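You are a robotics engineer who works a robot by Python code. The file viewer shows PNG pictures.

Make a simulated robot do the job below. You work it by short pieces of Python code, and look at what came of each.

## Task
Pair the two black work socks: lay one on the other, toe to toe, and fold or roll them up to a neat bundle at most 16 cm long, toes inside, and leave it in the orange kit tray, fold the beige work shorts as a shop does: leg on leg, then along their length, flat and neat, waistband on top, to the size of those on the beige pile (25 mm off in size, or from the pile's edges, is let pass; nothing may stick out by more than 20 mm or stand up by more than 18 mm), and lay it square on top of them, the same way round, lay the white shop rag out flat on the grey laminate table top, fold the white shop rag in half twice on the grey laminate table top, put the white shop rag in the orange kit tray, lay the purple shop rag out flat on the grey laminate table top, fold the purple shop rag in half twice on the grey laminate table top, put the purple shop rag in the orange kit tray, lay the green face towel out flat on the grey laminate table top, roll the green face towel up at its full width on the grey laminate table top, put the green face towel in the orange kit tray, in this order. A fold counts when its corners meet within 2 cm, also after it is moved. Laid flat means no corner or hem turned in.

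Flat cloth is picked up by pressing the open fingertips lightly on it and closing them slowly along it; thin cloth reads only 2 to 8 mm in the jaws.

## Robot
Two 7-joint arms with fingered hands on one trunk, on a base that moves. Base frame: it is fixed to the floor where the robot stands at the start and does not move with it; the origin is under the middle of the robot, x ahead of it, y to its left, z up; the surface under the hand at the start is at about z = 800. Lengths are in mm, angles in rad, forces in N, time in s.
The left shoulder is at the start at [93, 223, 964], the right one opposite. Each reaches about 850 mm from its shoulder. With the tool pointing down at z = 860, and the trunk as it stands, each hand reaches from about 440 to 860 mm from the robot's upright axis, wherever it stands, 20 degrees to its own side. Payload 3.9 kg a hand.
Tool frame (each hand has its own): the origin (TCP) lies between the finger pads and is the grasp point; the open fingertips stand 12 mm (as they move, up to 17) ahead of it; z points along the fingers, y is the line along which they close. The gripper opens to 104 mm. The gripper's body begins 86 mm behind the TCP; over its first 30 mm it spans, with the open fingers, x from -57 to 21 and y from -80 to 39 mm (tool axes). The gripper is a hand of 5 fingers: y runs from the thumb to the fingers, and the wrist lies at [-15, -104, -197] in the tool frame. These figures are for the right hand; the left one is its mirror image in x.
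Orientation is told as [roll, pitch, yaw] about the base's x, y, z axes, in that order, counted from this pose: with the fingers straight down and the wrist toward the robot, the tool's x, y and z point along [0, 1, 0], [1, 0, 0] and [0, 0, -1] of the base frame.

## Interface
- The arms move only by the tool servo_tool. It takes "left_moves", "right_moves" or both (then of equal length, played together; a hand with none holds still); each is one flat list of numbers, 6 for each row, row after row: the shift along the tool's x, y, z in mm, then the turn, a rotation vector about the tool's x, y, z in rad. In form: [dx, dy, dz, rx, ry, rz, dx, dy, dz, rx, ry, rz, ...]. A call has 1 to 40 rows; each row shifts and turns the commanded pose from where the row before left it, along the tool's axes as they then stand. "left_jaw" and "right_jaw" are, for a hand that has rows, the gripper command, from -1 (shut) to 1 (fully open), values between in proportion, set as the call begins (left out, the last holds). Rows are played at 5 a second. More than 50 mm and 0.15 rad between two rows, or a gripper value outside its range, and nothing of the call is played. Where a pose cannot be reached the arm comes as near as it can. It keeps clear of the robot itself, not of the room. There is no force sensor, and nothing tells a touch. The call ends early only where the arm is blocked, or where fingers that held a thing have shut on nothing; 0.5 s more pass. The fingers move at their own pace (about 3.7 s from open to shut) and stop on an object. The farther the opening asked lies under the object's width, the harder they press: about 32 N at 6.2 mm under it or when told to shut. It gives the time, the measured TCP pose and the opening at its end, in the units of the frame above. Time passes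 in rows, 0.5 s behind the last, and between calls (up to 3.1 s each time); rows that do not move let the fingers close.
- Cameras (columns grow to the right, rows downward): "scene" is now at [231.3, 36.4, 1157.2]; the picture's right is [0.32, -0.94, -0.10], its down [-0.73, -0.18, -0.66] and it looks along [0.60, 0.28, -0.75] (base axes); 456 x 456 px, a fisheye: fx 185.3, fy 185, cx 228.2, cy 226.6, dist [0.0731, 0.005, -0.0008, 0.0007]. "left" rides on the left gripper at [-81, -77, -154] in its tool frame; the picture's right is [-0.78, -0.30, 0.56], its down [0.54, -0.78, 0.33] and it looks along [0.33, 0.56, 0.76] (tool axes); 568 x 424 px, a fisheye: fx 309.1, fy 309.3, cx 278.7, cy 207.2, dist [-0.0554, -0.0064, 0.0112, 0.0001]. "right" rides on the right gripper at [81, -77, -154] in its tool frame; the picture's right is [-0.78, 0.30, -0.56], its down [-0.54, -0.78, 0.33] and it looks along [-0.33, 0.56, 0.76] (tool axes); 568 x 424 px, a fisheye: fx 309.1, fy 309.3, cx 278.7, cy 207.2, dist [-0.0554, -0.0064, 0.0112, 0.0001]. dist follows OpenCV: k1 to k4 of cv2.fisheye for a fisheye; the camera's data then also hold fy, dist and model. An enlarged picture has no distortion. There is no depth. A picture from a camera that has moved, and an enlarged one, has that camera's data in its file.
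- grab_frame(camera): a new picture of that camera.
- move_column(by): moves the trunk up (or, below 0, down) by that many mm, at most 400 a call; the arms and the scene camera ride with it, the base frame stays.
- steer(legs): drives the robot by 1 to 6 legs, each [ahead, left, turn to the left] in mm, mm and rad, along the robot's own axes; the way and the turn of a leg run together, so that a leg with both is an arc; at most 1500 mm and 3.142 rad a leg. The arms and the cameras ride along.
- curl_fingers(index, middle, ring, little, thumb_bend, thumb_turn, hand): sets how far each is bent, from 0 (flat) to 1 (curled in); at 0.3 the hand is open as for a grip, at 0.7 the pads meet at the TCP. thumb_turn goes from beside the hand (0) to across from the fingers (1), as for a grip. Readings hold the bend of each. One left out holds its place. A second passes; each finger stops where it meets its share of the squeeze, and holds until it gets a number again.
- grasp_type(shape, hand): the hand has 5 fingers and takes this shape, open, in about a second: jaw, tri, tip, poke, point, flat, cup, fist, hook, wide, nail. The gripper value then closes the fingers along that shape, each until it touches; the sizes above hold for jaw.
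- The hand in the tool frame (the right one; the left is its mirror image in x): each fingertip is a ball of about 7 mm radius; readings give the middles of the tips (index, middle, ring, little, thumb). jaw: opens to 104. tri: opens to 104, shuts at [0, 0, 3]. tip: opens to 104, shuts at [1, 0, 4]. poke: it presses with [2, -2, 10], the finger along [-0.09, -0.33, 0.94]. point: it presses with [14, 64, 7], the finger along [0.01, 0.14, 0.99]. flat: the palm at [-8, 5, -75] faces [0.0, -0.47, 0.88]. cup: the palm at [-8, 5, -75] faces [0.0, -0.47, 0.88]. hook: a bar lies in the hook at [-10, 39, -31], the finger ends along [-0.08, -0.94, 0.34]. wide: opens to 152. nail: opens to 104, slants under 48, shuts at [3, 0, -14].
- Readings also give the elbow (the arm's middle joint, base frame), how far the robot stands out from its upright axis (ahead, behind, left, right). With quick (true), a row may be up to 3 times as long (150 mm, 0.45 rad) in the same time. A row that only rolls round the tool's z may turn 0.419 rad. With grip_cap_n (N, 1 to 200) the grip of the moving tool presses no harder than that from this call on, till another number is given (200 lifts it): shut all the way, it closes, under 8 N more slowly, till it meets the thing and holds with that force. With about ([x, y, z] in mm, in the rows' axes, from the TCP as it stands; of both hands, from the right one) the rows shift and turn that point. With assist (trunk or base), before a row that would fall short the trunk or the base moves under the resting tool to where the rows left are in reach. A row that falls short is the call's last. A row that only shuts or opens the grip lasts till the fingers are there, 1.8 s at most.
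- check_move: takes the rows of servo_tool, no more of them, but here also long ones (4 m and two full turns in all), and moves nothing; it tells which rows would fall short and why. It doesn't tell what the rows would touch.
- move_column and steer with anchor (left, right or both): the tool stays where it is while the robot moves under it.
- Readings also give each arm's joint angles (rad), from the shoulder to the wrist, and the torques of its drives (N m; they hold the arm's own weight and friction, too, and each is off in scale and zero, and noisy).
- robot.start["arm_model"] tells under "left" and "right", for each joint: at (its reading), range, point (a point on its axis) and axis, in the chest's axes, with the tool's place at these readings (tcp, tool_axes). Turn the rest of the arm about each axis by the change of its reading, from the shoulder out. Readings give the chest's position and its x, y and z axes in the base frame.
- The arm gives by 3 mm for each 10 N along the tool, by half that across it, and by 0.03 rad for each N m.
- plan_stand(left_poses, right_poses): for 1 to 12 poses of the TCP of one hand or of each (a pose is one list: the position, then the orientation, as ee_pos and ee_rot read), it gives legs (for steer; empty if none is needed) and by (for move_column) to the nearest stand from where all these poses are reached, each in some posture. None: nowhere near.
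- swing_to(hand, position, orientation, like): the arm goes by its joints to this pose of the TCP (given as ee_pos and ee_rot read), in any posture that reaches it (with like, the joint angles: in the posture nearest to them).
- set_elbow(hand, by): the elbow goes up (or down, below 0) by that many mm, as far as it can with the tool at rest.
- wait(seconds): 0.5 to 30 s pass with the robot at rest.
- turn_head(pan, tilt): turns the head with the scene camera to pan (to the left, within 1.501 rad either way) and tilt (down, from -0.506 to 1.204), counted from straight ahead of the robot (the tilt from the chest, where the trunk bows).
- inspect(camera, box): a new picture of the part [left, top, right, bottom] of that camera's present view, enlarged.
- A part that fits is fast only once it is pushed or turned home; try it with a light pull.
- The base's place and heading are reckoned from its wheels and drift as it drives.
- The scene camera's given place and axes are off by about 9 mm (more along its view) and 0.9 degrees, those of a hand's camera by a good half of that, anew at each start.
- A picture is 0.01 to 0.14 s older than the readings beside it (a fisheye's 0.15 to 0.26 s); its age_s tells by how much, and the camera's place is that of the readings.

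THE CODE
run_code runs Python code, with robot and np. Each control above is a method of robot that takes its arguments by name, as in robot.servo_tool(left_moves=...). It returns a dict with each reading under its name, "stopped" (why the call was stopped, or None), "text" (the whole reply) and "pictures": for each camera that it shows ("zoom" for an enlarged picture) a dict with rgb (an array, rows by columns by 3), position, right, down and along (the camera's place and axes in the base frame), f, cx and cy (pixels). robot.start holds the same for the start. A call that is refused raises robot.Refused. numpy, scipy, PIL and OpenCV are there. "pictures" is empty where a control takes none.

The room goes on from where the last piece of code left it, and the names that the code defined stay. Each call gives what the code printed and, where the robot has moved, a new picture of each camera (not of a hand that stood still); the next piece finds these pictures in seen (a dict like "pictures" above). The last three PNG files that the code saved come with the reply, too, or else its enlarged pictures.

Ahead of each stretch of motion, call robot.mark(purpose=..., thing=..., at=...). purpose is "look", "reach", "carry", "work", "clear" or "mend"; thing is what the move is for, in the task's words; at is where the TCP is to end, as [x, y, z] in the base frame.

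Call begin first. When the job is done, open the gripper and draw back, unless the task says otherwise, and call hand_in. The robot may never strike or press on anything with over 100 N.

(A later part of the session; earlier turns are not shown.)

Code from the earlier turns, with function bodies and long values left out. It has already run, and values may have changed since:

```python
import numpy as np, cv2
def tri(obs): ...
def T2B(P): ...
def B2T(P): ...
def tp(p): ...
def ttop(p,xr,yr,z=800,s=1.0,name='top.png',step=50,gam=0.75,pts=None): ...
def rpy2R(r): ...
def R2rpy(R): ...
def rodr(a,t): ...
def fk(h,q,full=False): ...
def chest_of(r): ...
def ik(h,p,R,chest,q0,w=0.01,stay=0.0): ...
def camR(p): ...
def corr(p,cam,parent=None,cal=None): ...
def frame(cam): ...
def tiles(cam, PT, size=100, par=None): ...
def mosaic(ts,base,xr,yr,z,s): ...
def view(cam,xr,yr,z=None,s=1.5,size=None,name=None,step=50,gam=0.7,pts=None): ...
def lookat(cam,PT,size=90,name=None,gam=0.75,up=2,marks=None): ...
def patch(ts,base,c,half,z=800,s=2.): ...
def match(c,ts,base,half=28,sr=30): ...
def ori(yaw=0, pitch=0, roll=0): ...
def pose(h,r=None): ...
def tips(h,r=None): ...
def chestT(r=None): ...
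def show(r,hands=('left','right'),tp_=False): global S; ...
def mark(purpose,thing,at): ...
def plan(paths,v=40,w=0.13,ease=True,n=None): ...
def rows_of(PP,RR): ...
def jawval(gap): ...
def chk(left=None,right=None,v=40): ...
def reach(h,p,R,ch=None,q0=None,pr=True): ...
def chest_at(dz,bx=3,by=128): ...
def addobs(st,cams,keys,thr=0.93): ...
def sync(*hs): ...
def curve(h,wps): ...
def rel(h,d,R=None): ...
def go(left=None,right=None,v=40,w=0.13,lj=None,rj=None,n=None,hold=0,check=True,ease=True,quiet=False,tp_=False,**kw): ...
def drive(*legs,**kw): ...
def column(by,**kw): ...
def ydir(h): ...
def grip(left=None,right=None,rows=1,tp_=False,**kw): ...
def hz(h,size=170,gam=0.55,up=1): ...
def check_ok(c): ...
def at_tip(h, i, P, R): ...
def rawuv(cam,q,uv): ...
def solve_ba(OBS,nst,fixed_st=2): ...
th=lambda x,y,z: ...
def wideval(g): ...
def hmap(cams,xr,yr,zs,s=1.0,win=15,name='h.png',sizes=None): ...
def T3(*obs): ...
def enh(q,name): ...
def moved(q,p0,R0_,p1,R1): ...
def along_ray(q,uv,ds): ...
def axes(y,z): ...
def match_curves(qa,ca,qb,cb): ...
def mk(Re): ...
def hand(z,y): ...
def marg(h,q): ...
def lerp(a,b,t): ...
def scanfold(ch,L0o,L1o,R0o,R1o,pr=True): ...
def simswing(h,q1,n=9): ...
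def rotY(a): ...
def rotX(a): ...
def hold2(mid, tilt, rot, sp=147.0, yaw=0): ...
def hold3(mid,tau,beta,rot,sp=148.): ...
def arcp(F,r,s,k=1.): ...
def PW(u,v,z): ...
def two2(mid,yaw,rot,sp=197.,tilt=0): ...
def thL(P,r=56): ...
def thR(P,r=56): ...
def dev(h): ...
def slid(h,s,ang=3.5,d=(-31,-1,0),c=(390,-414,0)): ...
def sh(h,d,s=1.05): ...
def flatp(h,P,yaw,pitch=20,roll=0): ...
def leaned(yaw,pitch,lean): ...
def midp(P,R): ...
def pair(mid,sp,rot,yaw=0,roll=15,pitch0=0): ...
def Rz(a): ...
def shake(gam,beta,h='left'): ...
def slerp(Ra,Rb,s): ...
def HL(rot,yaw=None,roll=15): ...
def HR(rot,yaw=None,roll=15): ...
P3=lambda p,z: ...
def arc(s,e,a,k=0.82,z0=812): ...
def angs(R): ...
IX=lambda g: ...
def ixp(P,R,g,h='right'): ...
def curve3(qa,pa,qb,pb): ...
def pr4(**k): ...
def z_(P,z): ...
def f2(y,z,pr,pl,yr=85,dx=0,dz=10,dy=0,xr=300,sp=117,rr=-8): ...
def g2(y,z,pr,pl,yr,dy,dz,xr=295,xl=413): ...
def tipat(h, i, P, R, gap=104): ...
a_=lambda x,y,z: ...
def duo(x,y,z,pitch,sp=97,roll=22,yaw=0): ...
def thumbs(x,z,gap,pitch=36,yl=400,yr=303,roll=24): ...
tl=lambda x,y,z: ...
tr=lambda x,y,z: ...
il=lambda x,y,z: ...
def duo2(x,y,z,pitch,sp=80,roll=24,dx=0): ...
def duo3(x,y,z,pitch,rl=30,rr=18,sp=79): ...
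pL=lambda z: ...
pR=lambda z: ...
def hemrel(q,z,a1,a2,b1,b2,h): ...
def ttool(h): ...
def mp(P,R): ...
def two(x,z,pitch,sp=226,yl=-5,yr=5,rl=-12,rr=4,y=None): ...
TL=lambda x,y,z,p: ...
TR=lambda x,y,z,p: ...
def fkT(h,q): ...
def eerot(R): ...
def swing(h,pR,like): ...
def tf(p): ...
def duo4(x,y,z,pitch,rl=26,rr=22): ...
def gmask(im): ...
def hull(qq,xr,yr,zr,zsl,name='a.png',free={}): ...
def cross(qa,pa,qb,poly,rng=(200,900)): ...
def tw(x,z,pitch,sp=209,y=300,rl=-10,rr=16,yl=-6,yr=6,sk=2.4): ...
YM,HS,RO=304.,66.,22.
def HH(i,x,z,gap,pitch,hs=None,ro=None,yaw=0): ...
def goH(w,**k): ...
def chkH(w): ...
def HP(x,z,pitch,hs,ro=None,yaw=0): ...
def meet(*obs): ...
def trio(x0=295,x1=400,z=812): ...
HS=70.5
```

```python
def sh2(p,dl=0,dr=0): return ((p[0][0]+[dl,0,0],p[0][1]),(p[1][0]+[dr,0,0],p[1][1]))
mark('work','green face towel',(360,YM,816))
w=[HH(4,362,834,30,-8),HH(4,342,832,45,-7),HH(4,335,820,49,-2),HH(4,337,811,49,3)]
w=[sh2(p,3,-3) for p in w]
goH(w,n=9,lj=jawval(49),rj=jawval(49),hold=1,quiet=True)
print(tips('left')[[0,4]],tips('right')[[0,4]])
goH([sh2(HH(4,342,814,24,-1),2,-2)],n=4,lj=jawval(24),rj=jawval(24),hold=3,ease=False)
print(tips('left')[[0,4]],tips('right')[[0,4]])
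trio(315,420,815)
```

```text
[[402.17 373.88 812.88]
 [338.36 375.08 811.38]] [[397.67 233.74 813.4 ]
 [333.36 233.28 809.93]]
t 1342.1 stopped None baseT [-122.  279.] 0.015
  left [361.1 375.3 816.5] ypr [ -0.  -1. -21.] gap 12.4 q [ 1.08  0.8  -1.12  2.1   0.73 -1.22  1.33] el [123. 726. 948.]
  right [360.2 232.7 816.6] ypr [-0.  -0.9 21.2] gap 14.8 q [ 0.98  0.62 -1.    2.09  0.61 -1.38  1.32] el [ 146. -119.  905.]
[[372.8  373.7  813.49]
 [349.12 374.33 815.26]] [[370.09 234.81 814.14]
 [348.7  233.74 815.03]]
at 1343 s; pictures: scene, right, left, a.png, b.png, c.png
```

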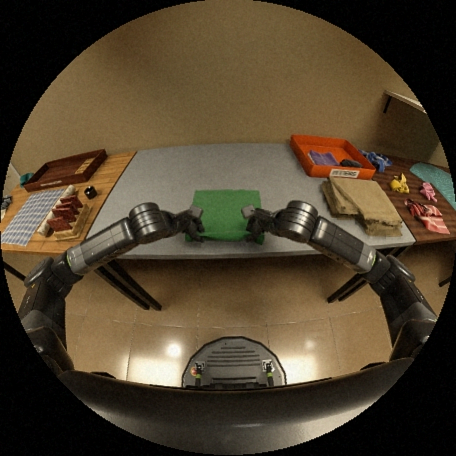

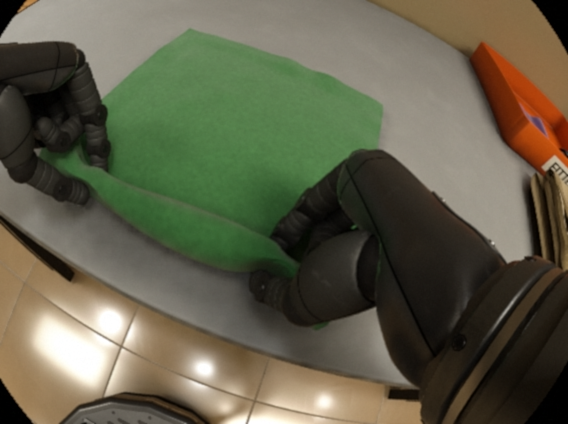

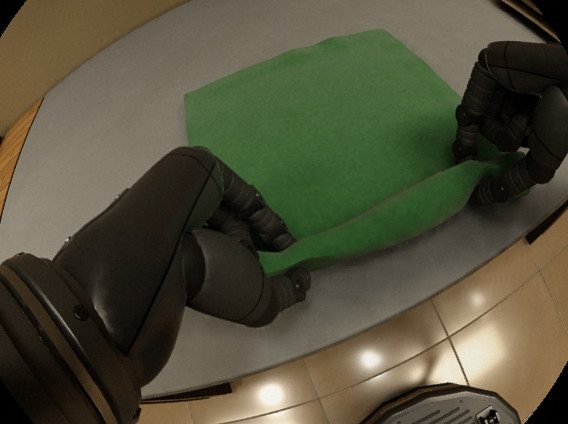

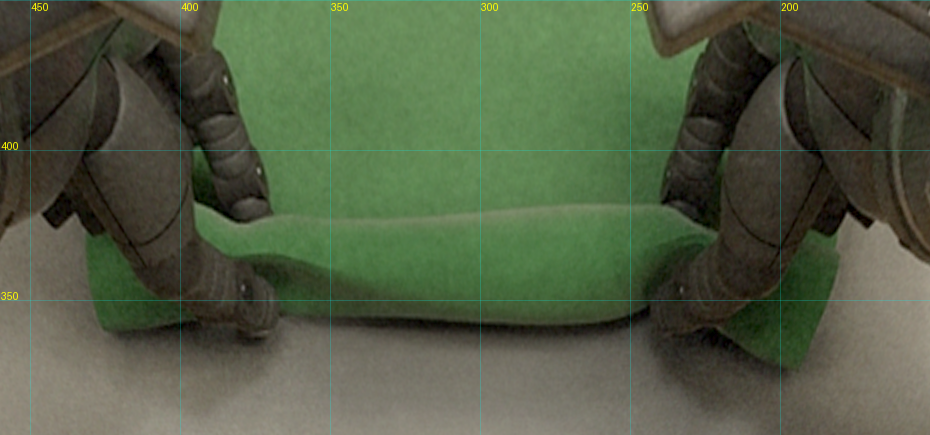

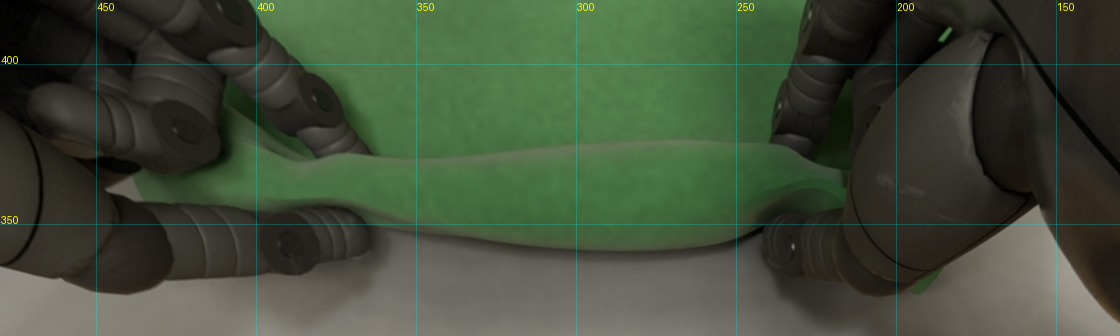

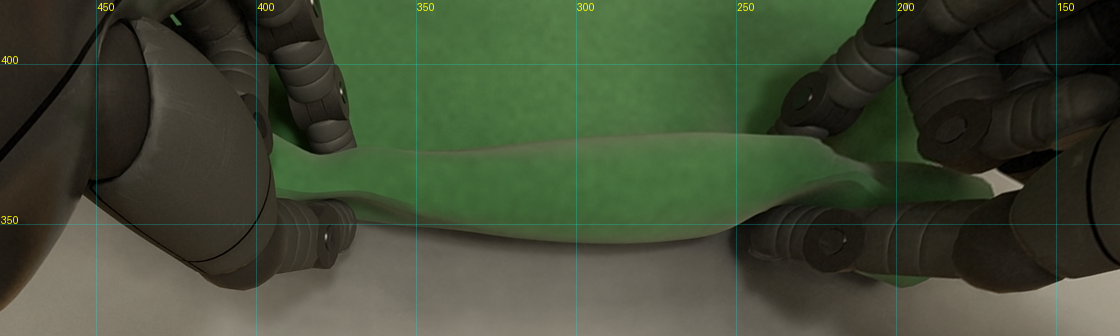

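```python
mark('work','green face towel',(388,YM,828))
w=[sh2(HP(366,820,-13,HS+1),1,-1),sh2(HP(376,825,-27,HS+2.5),0.5,-0.5),HP(389,826,-38,HS+3.5)]
goH(w,n=10,hold=3)
print(tips('left')[[0,4]],tips('right')[[0,4]])
trio(335,440,818)
```

```text
t 1345.4 stopped None baseT [-122.  279.] 0.015
  left [388.5 379.1 828.1] ypr [ -0.  -37.8 -21. ] gap 13.4 q [ 1.3   0.55 -1.08  1.48  1.38 -1.57  1.03] el [190. 660. 975.]
  right [392.6 229.6 827.9] ypr [  0.2 -37.8  21.3] gap 10.0 q [ 1.2   0.4  -0.91  1.46  1.22 -1.68  1.08] el [207. -55. 943.]
[[395.35 377.49 817.86]
 [377.57 377.83 833.12]] [[400.34 232.36 818.49]
 [380.28 230.13 833.4 ]]
at 1345 s; pictures: scene, right, left, a.png, b.png, c.png
```

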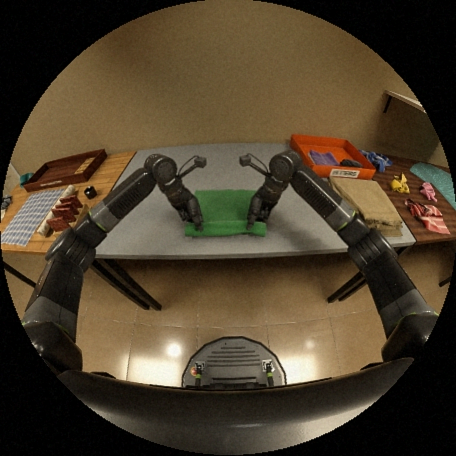

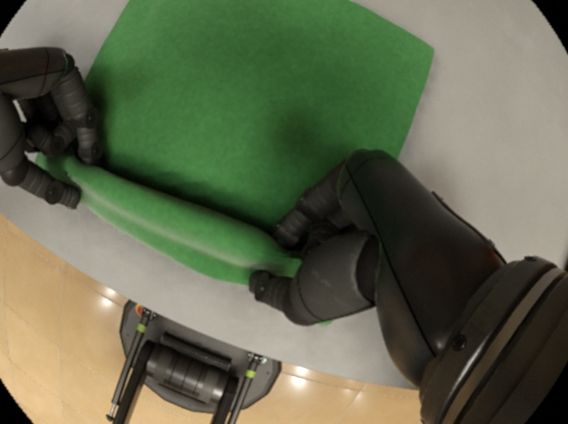

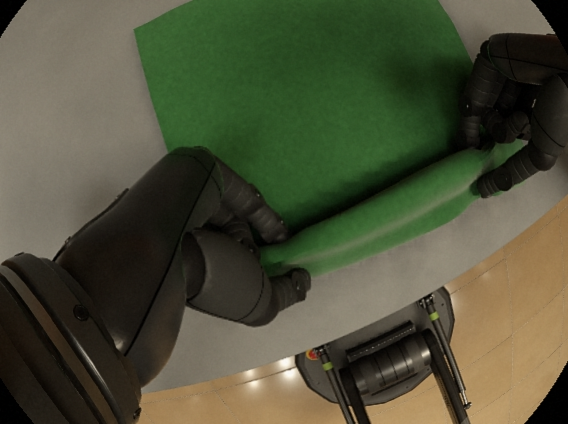

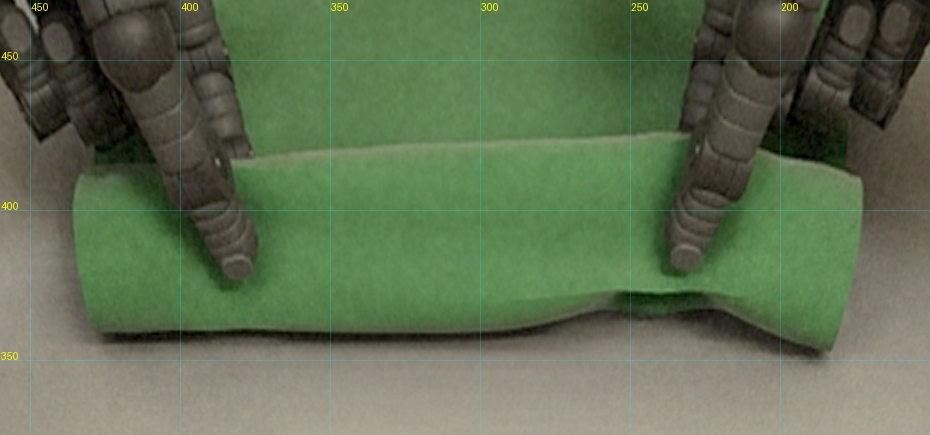

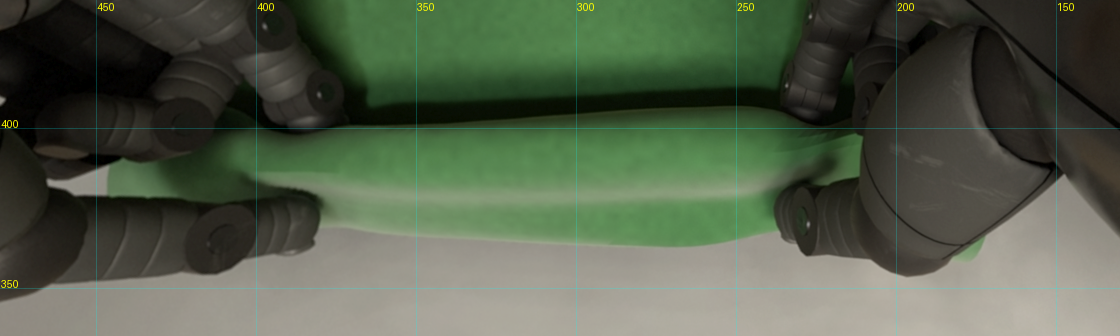

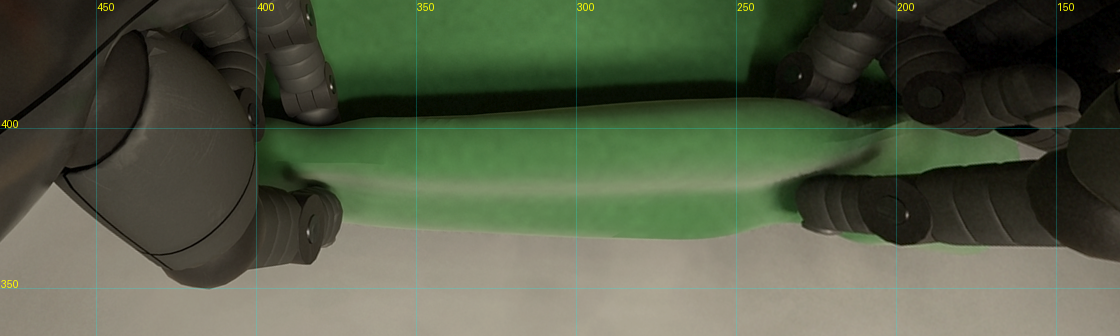

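```python
mark('work','green face towel',(367,YM,824))
goH([sh2(HP(366,822,-39,HS+3.5),0,-1)],n=6,hold=3)
print(tips('left')[[0,4]],tips('right')[[0,4]])
trio(320,425,818)
```

```text
t 1347.3 stopped None baseT [-122.  279.] 0.015
  left [366.1 379.4 823.6] ypr [ -0.  -38.9 -21. ] gap 13.4 q [ 1.28  0.59 -1.09  1.57  1.4  -1.57  1.08] el [182. 672. 972.]
  right [368.9 229.4 823.5] ypr [ -0.  -38.9  21.3] gap 10.0 q [ 1.16  0.43 -0.9   1.55  1.22 -1.7   1.14] el [198. -64. 934.]
[[372.79 377.75 813.23]
 [355.31 378.09 828.82]] [[376.47 232.13 813.94]
 [357.1  231.59 829.58]]
at 1347 s; pictures: scene, right, left, a.png, b.png, c.png
```

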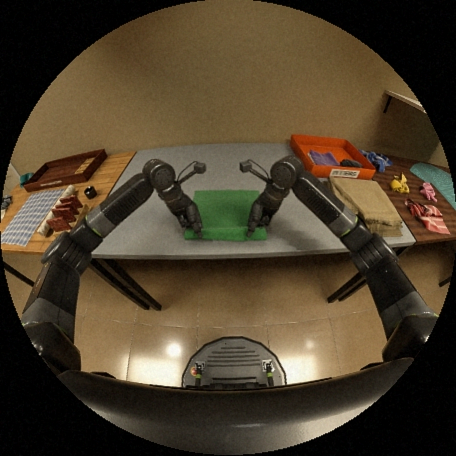

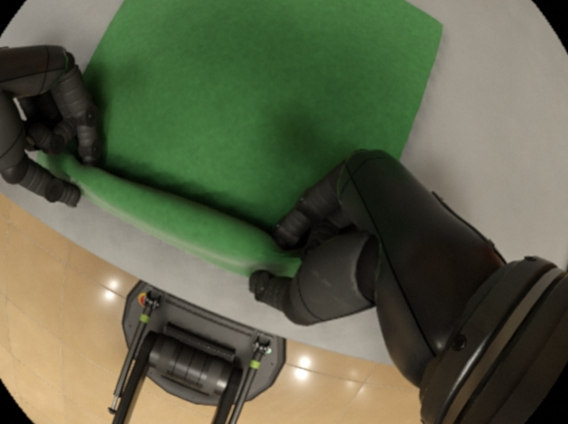

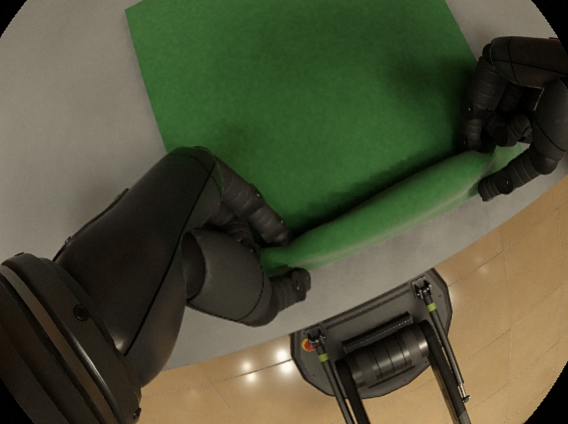

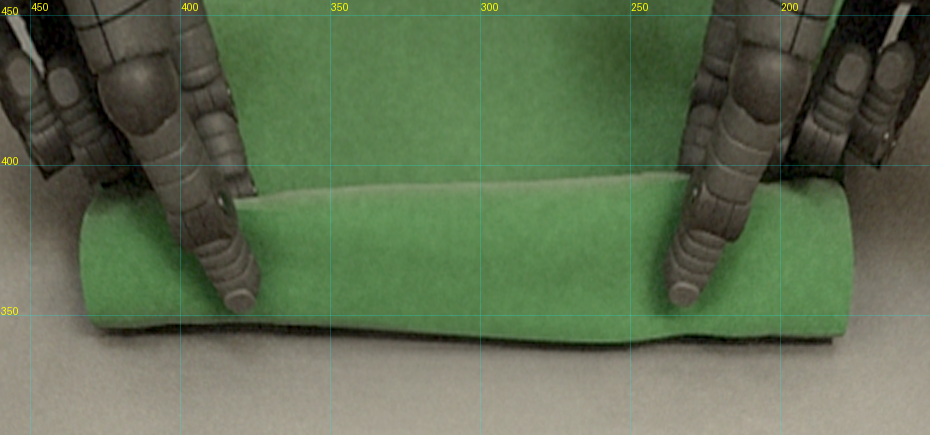

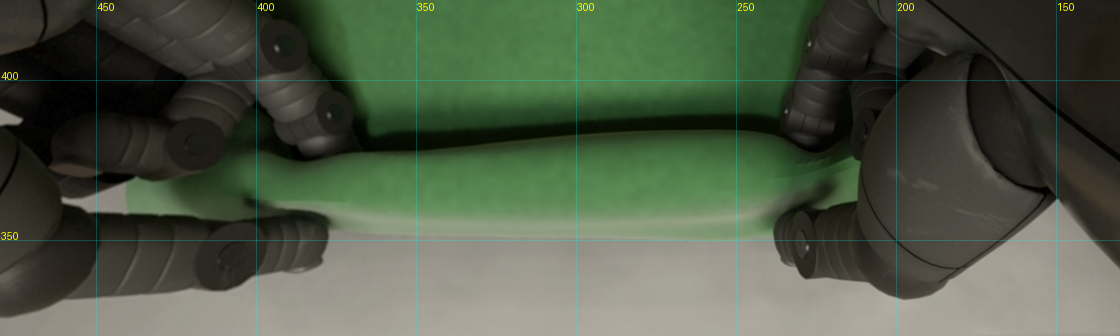

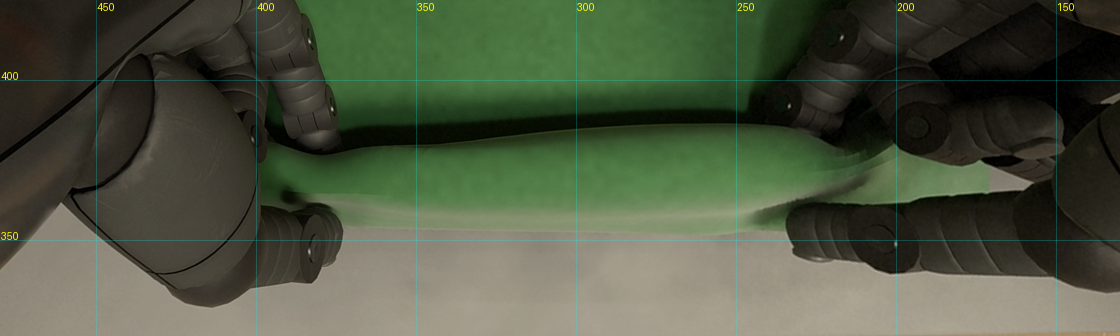

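```python
HS=73.
mark('work','green face towel',(405,YM,850))
goH([HH(4,357,830,18,-30),HH(4,359,831,28,-20)],n=5,lj=jawval(28),rj=jawval(28),hold=1,quiet=True,grip_cap_n=200)
goH([HH(4,370,834,28,-14),HH(4,384,833,28,-8),HH(4,392,833,28,-4),HH(4,394,850,28,2)],n=9,hold=3)
print(tips('left')[[0,4]],tips('right')[[0,4]])
trio(330,435,815)
```

```text
t 1351.1 stopped None baseT [-122.  279.] 0.015
  left [412.8 378.2 853.3] ypr [ -0.2   1.7 -20.9] gap 28.7 q [ 1.19  0.75 -1.1   1.96  0.81 -1.2   1.23] el [145. 714. 966.]
  right [416.5 230.3 852.2] ypr [-0.1  1.8 21.1] gap 27.6 q [ 1.08  0.57 -0.96  1.94  0.67 -1.35  1.22] el [ 169. -105.  924.]
[[433.14 376.3  850.67]
 [391.05 376.34 849.76]] [[438.   232.2  849.31]
 [394.48 231.29 849.18]]
at 1351 s; pictures: scene, right, left, a.png, b.png, c.png
```

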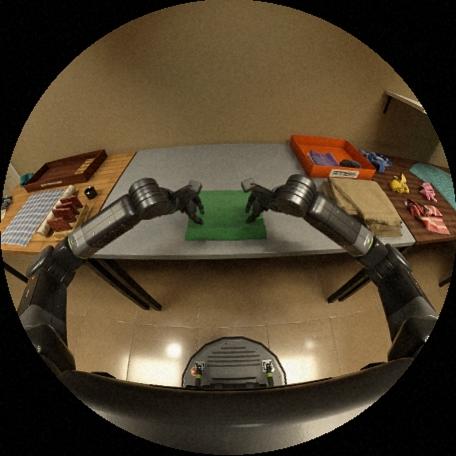

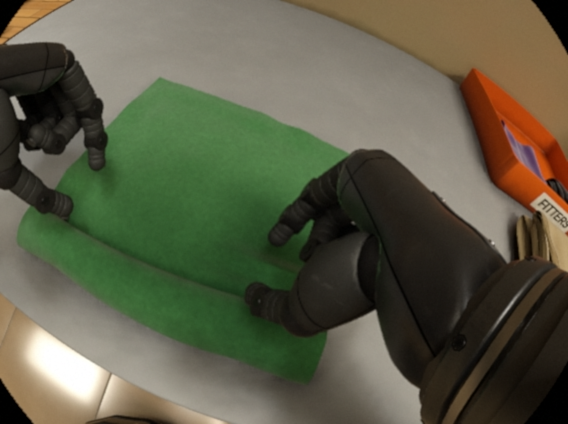

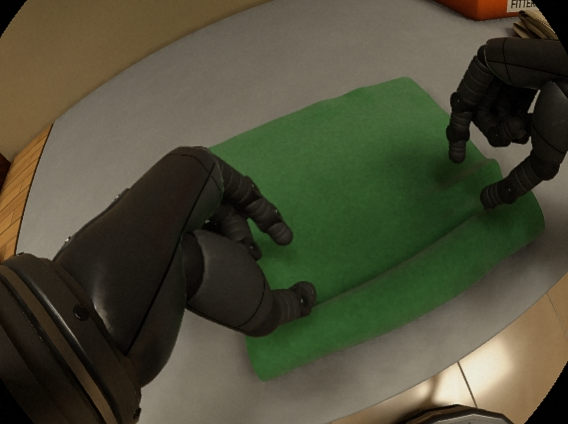

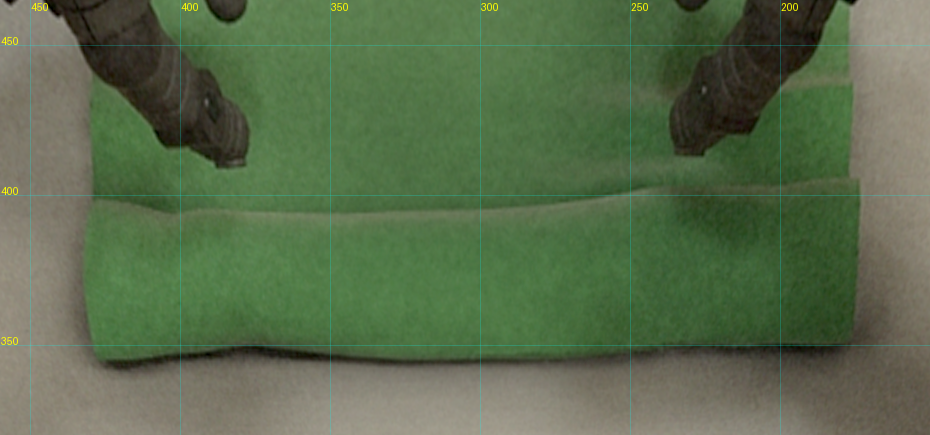

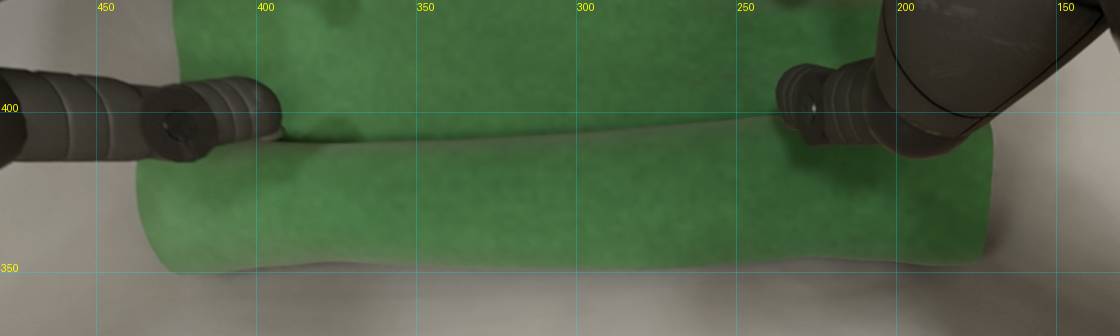

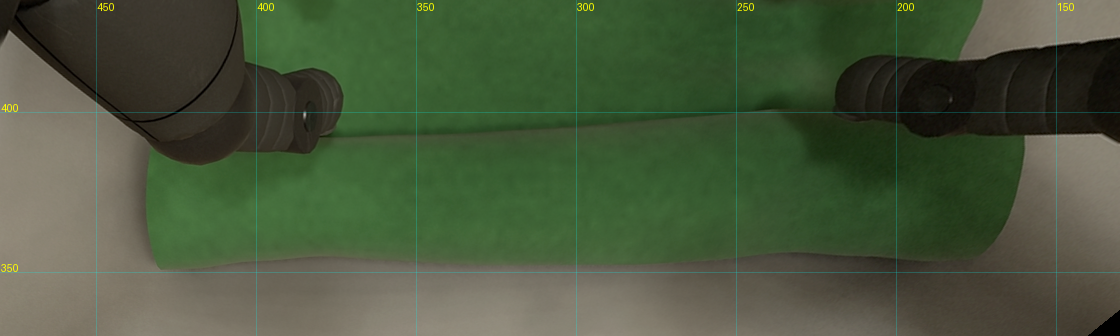

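```python
mark('reach','green face towel',(300,YM,790))
for h in ('left','right'):
    r=robot.grasp_type(shape='flat',hand=h)
print(r['text'][:1500])
```

```text
time: 1352.9
left_ee_pos: [258.5, 496.6, 853.2]
left_ee_rot: [-0.365, -0.03, 0.346]
left_finger_gap: 0.0
left_shape: flat
left_bend: [0.0, 0.0, 0.0, 0.01, 0.7, 0.0]
left_fingertips: [[-12.1, 94.1, -21.9], [11.3, 105.7, -18.8], [32.9, 98.0, -24.6], [55.0, 74.8, -37.7], [-39.8, 57.2, -47.0]]
left_joint angles: [1.189, 0.749, -1.096, 1.965, 0.806, -1.197, 1.225]
left_joint torques: [13.52, 2.05, 6.23, 2.72, -0.75, 0.97, -0.06]
left_elbow: [-108.0, 720.0, 966.0]
right_ee_pos: [312.7, 359.0, 852.2]
right_ee_rot: [0.368, -0.03, 0.347]
right_finger_gap: 96.0
right_shape: flat
right_bend: [0.05, 0.02, 0.05, 0.17, 0.34, 0.16]
right_fingertips: [[10.5, 91.1, -19.2], [-12.0, 102.8, -15.8], [-32.1, 91.8, -18.6], [-54.5, 65.1, -26.9], [47.3, 52.8, -45.1]]
right_joint angles: [1.077, 0.569, -0.96, 1.941, 0.668, -1.354, 1.218]
right_joint torques: [13.64, 0.73, 4.07, 3.75, -0.52, 0.63, 0.2]
right_elbow: [195.0, -41.0, 924.0]
trunk travel left (down, up): [-201.0, 190.0]
robot x, y, heading: [-209.5, 220.2, 0.364]
stands out: [650.0, 410.0, 510.0, 460.0]
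chest position: [-199.5, 222.5, 1085.5]
chest axes: [[0.9269, 0.3519, -0.1303], [-0.355, 0.9349, -0.0003], [0.1217, 0.0465, 0.9915]]
head pan, tilt: [0.0, 0.75]
at 1353 s; pictures: scene, right, left
```

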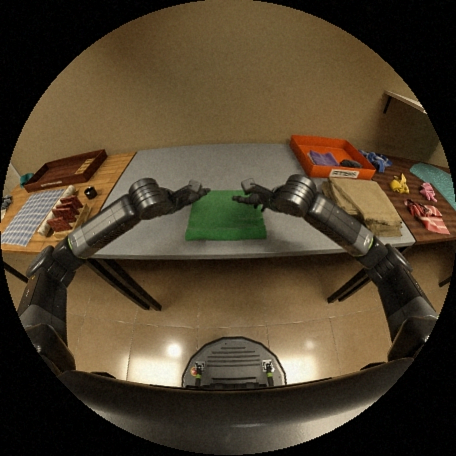

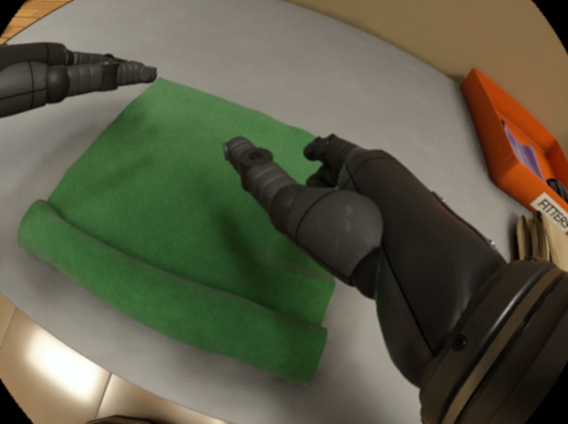

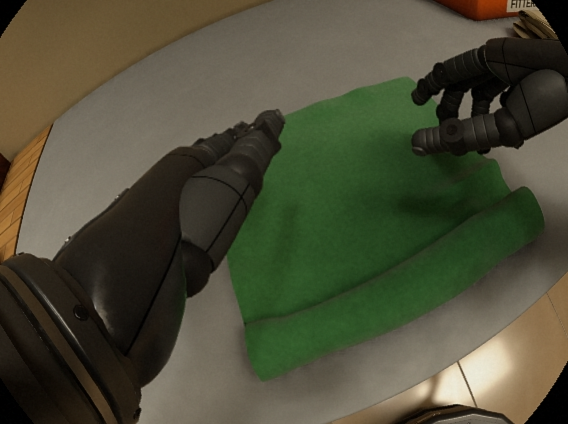

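```python
def FL(x,z,pitch=28,yaw=20,hs=56,dl=0,dr=0,zl=0,zr=0,ro=0):
    out=[]
    for s,d,dz in ((1,dl,zl),(-1,dr,zr)):
        R=ori(-s*yaw,pitch,-s*ro); c=np.array([s*11,102.5,-12.6])
        out.append((np.array([x-s*hs*0.023+d,YM+s*hs,z+dz])-R@c,R))
    return tuple(out)
sync()
w=[FL(450,880,14,10,66,ro=10),FL(398,846,26,20,56)]
print(chkH(w+[FL(398,824,26),FL(560,826,26)])[:400])
goH(w,n=9,hold=3)
print(tips('left').round(1),tips('right').round(1))
qr=lookat('right',(350,375,840),size=260,name='b.png',gam=0.5)
ql=lookat('left',(350,235,840),size=260,name='c.png',gam=0.5)
view('scene',(250,640),(130,480),z=815,s=2,name='a.png')
```

```text
every row is in reach
left fingertips at the last pose, as now bent (base frame): [[390.0, 506.0, 831.0], [402.0, 530.0, 834.0], [393.0, 551.0, 835.0], [367.0, 573.0, 836.0], [346.0, 478.0, 837.0]]
right fingertips at the last pose, as now bent (base frame): [[418.0, 434.0, 828.0], [442.0, 425.0, 830.0], [447.0, 402.0, 828.0], [441.0, 367.0, 824.0], [360.0, 432.0, 834.0]]
t 1355.5 stopped None baseT [-122.  279.] 0.015
  left [311.7 378.4 788.8] ypr [-19.5  26.2  -0.2] gap 0.0 q [ 0.86  0.9  -1.34  2.36 -0.11 -1.11  1.27] el [ 71. 747. 921.]
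  right [314.2 228.9 789.8] ypr [20.3 26.1 -0.2] gap 96.0 q [ 0.84  0.72 -1.31  2.32 -0.14 -1.25  1.21] el [ 105. -146.  887.]
[[378.2 342.6 849.4]
 [397.1 360.3 852.3]
 [395.5 383.8 854. ]
 [377.8 413.5 855.4]
 [327.3 330.9 856.4]] [[381.3 265.7 854.1]
 [399.7 248.6 853.1]
 [397.9 225.5 854.9]
 [382.2 195.6 855.4]
 [328.4 278.6 857.2]]
at 1356 s; pictures: scene, right, left, b.png, c.png, a.png
```

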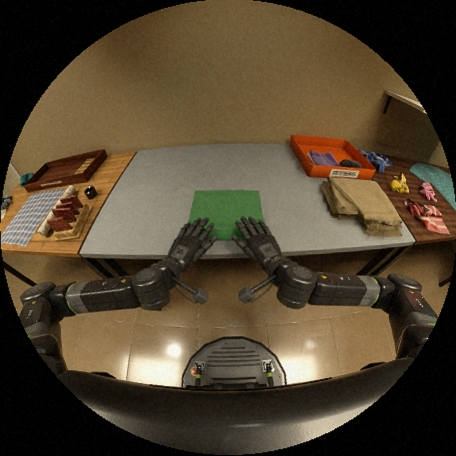

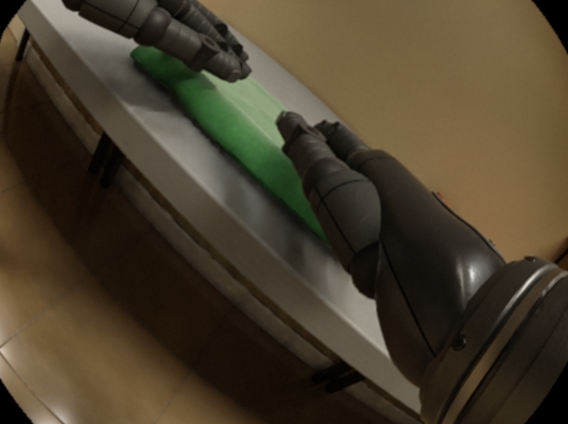

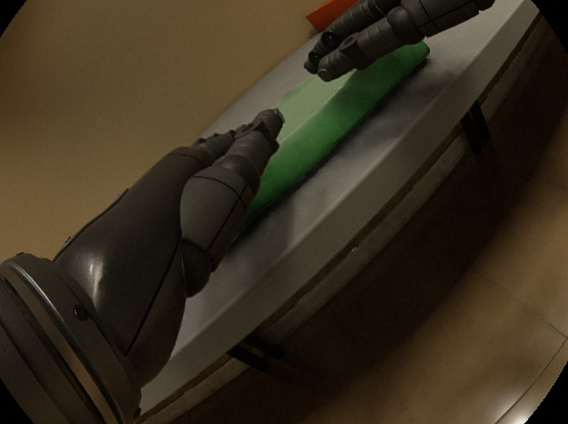

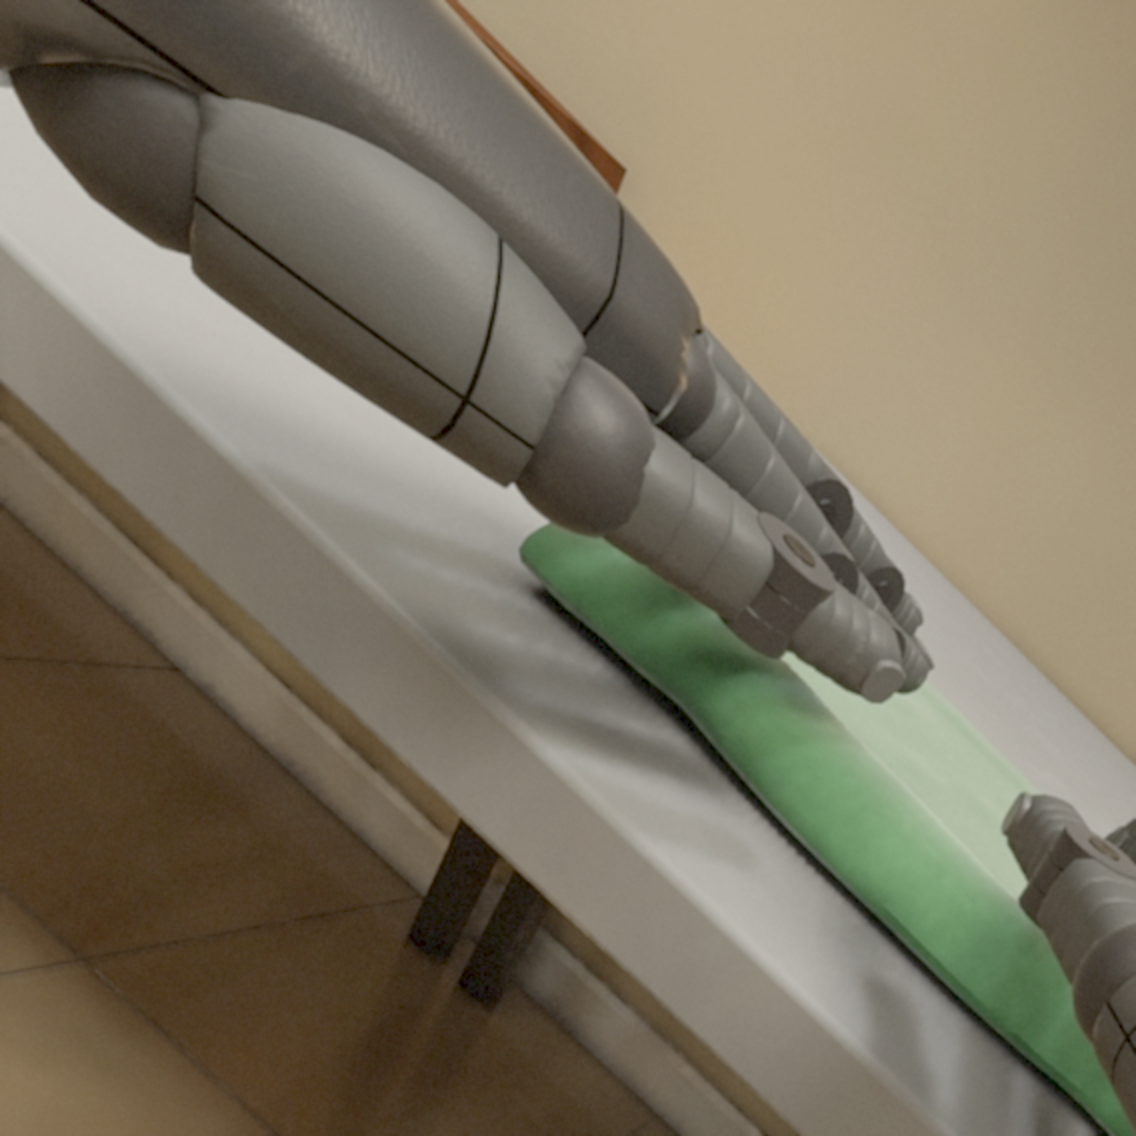

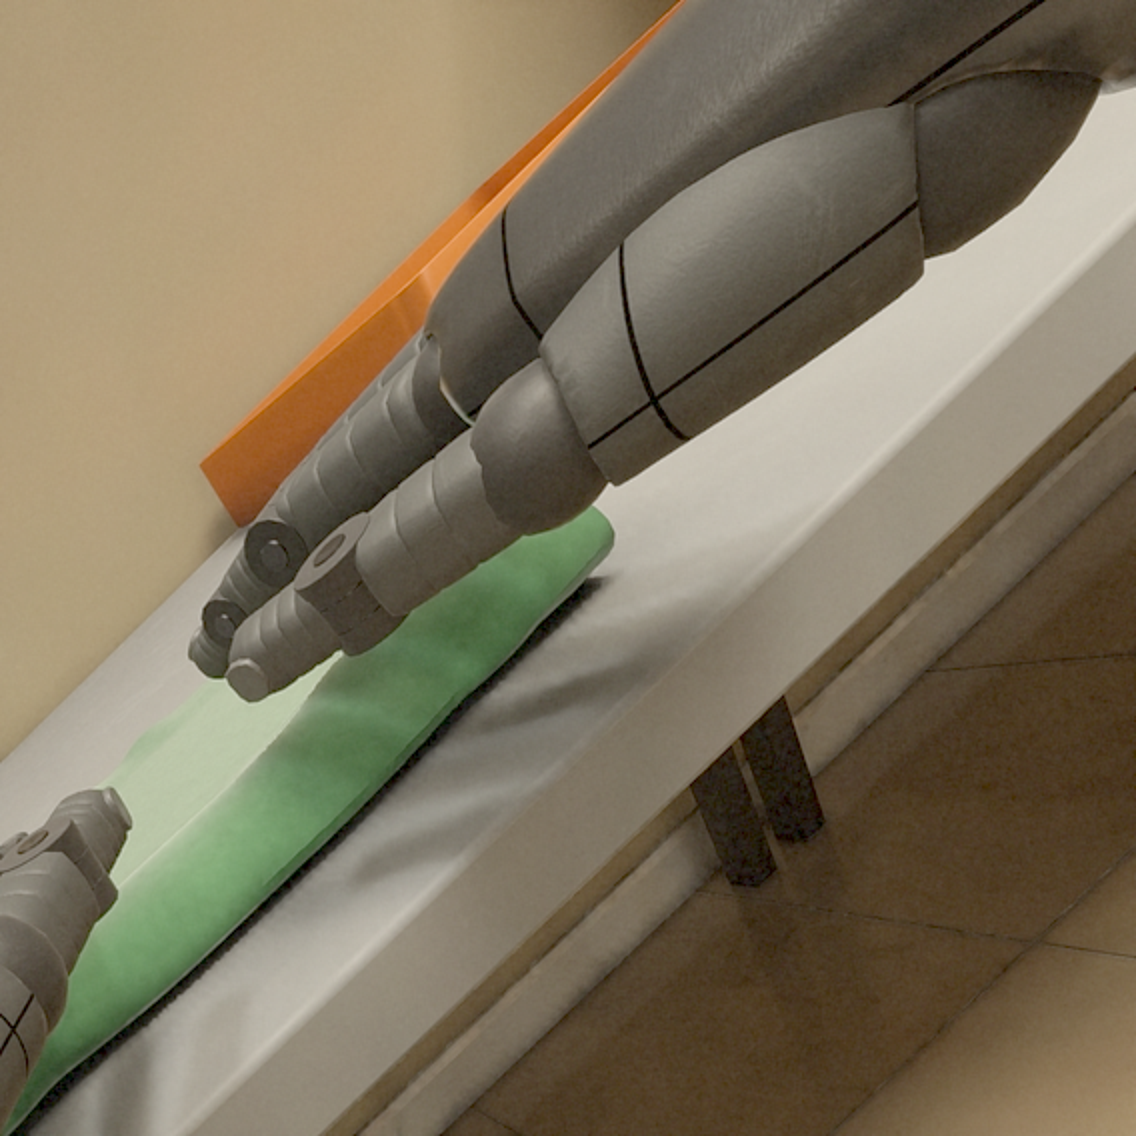

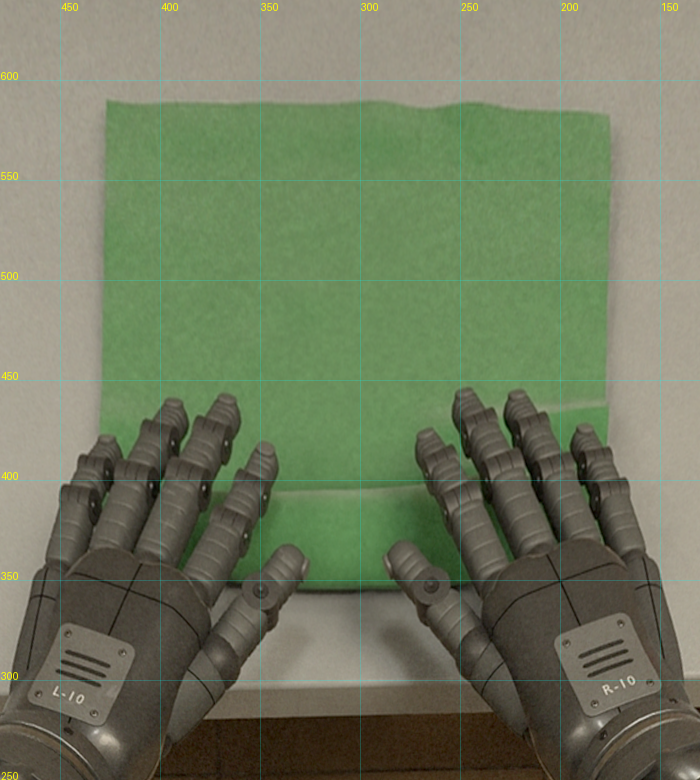

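```python
mark('work','green face towel',(372,YM,766))
goH([FL(396,830,26),FL(402,823.5,26),FL(425,823.5,26),FL(458,823.5,26)],n=12,hold=3)
print(tips('left').round(1),tips('right').round(1))
view('scene',(290,640),(130,480),z=815,s=2.5,name='a.png')
qr=lookat('right',(400,375,815),size=200,name='b.png',gam=0.5)
ql=lookat('left',(400,235,815),size=200,name='c.png',gam=0.5)
```

```text
t 1358.6 stopped None baseT [-122.  279.] 0.015
  left [371.7 378.4 766.6] ypr [-19.5  26.2  -0.2] gap 0.0 q [ 0.92  0.83 -1.32  2.14 -0.06 -0.96  1.25] el [ 90. 732. 918.]
  right [373.8 229.3 767.5] ypr [20.2 26.1 -0.2] gap 96.0 q [ 0.89  0.69 -1.29  2.11 -0.08 -1.08  1.2 ] el [ 119. -136.  891.]
[[438.2 342.5 827.2]
 [457.1 360.2 830.1]
 [455.5 383.8 831.8]
 [437.8 413.5 833.2]
 [387.3 330.9 834.2]] [[440.8 266.  831.8]
 [459.3 248.9 830.8]
 [457.4 225.8 832.6]
 [441.7 195.9 833.1]
 [387.9 279.  834.9]]
at 1359 s; pictures: scene, right, left, a.png, b.png, c.png
```

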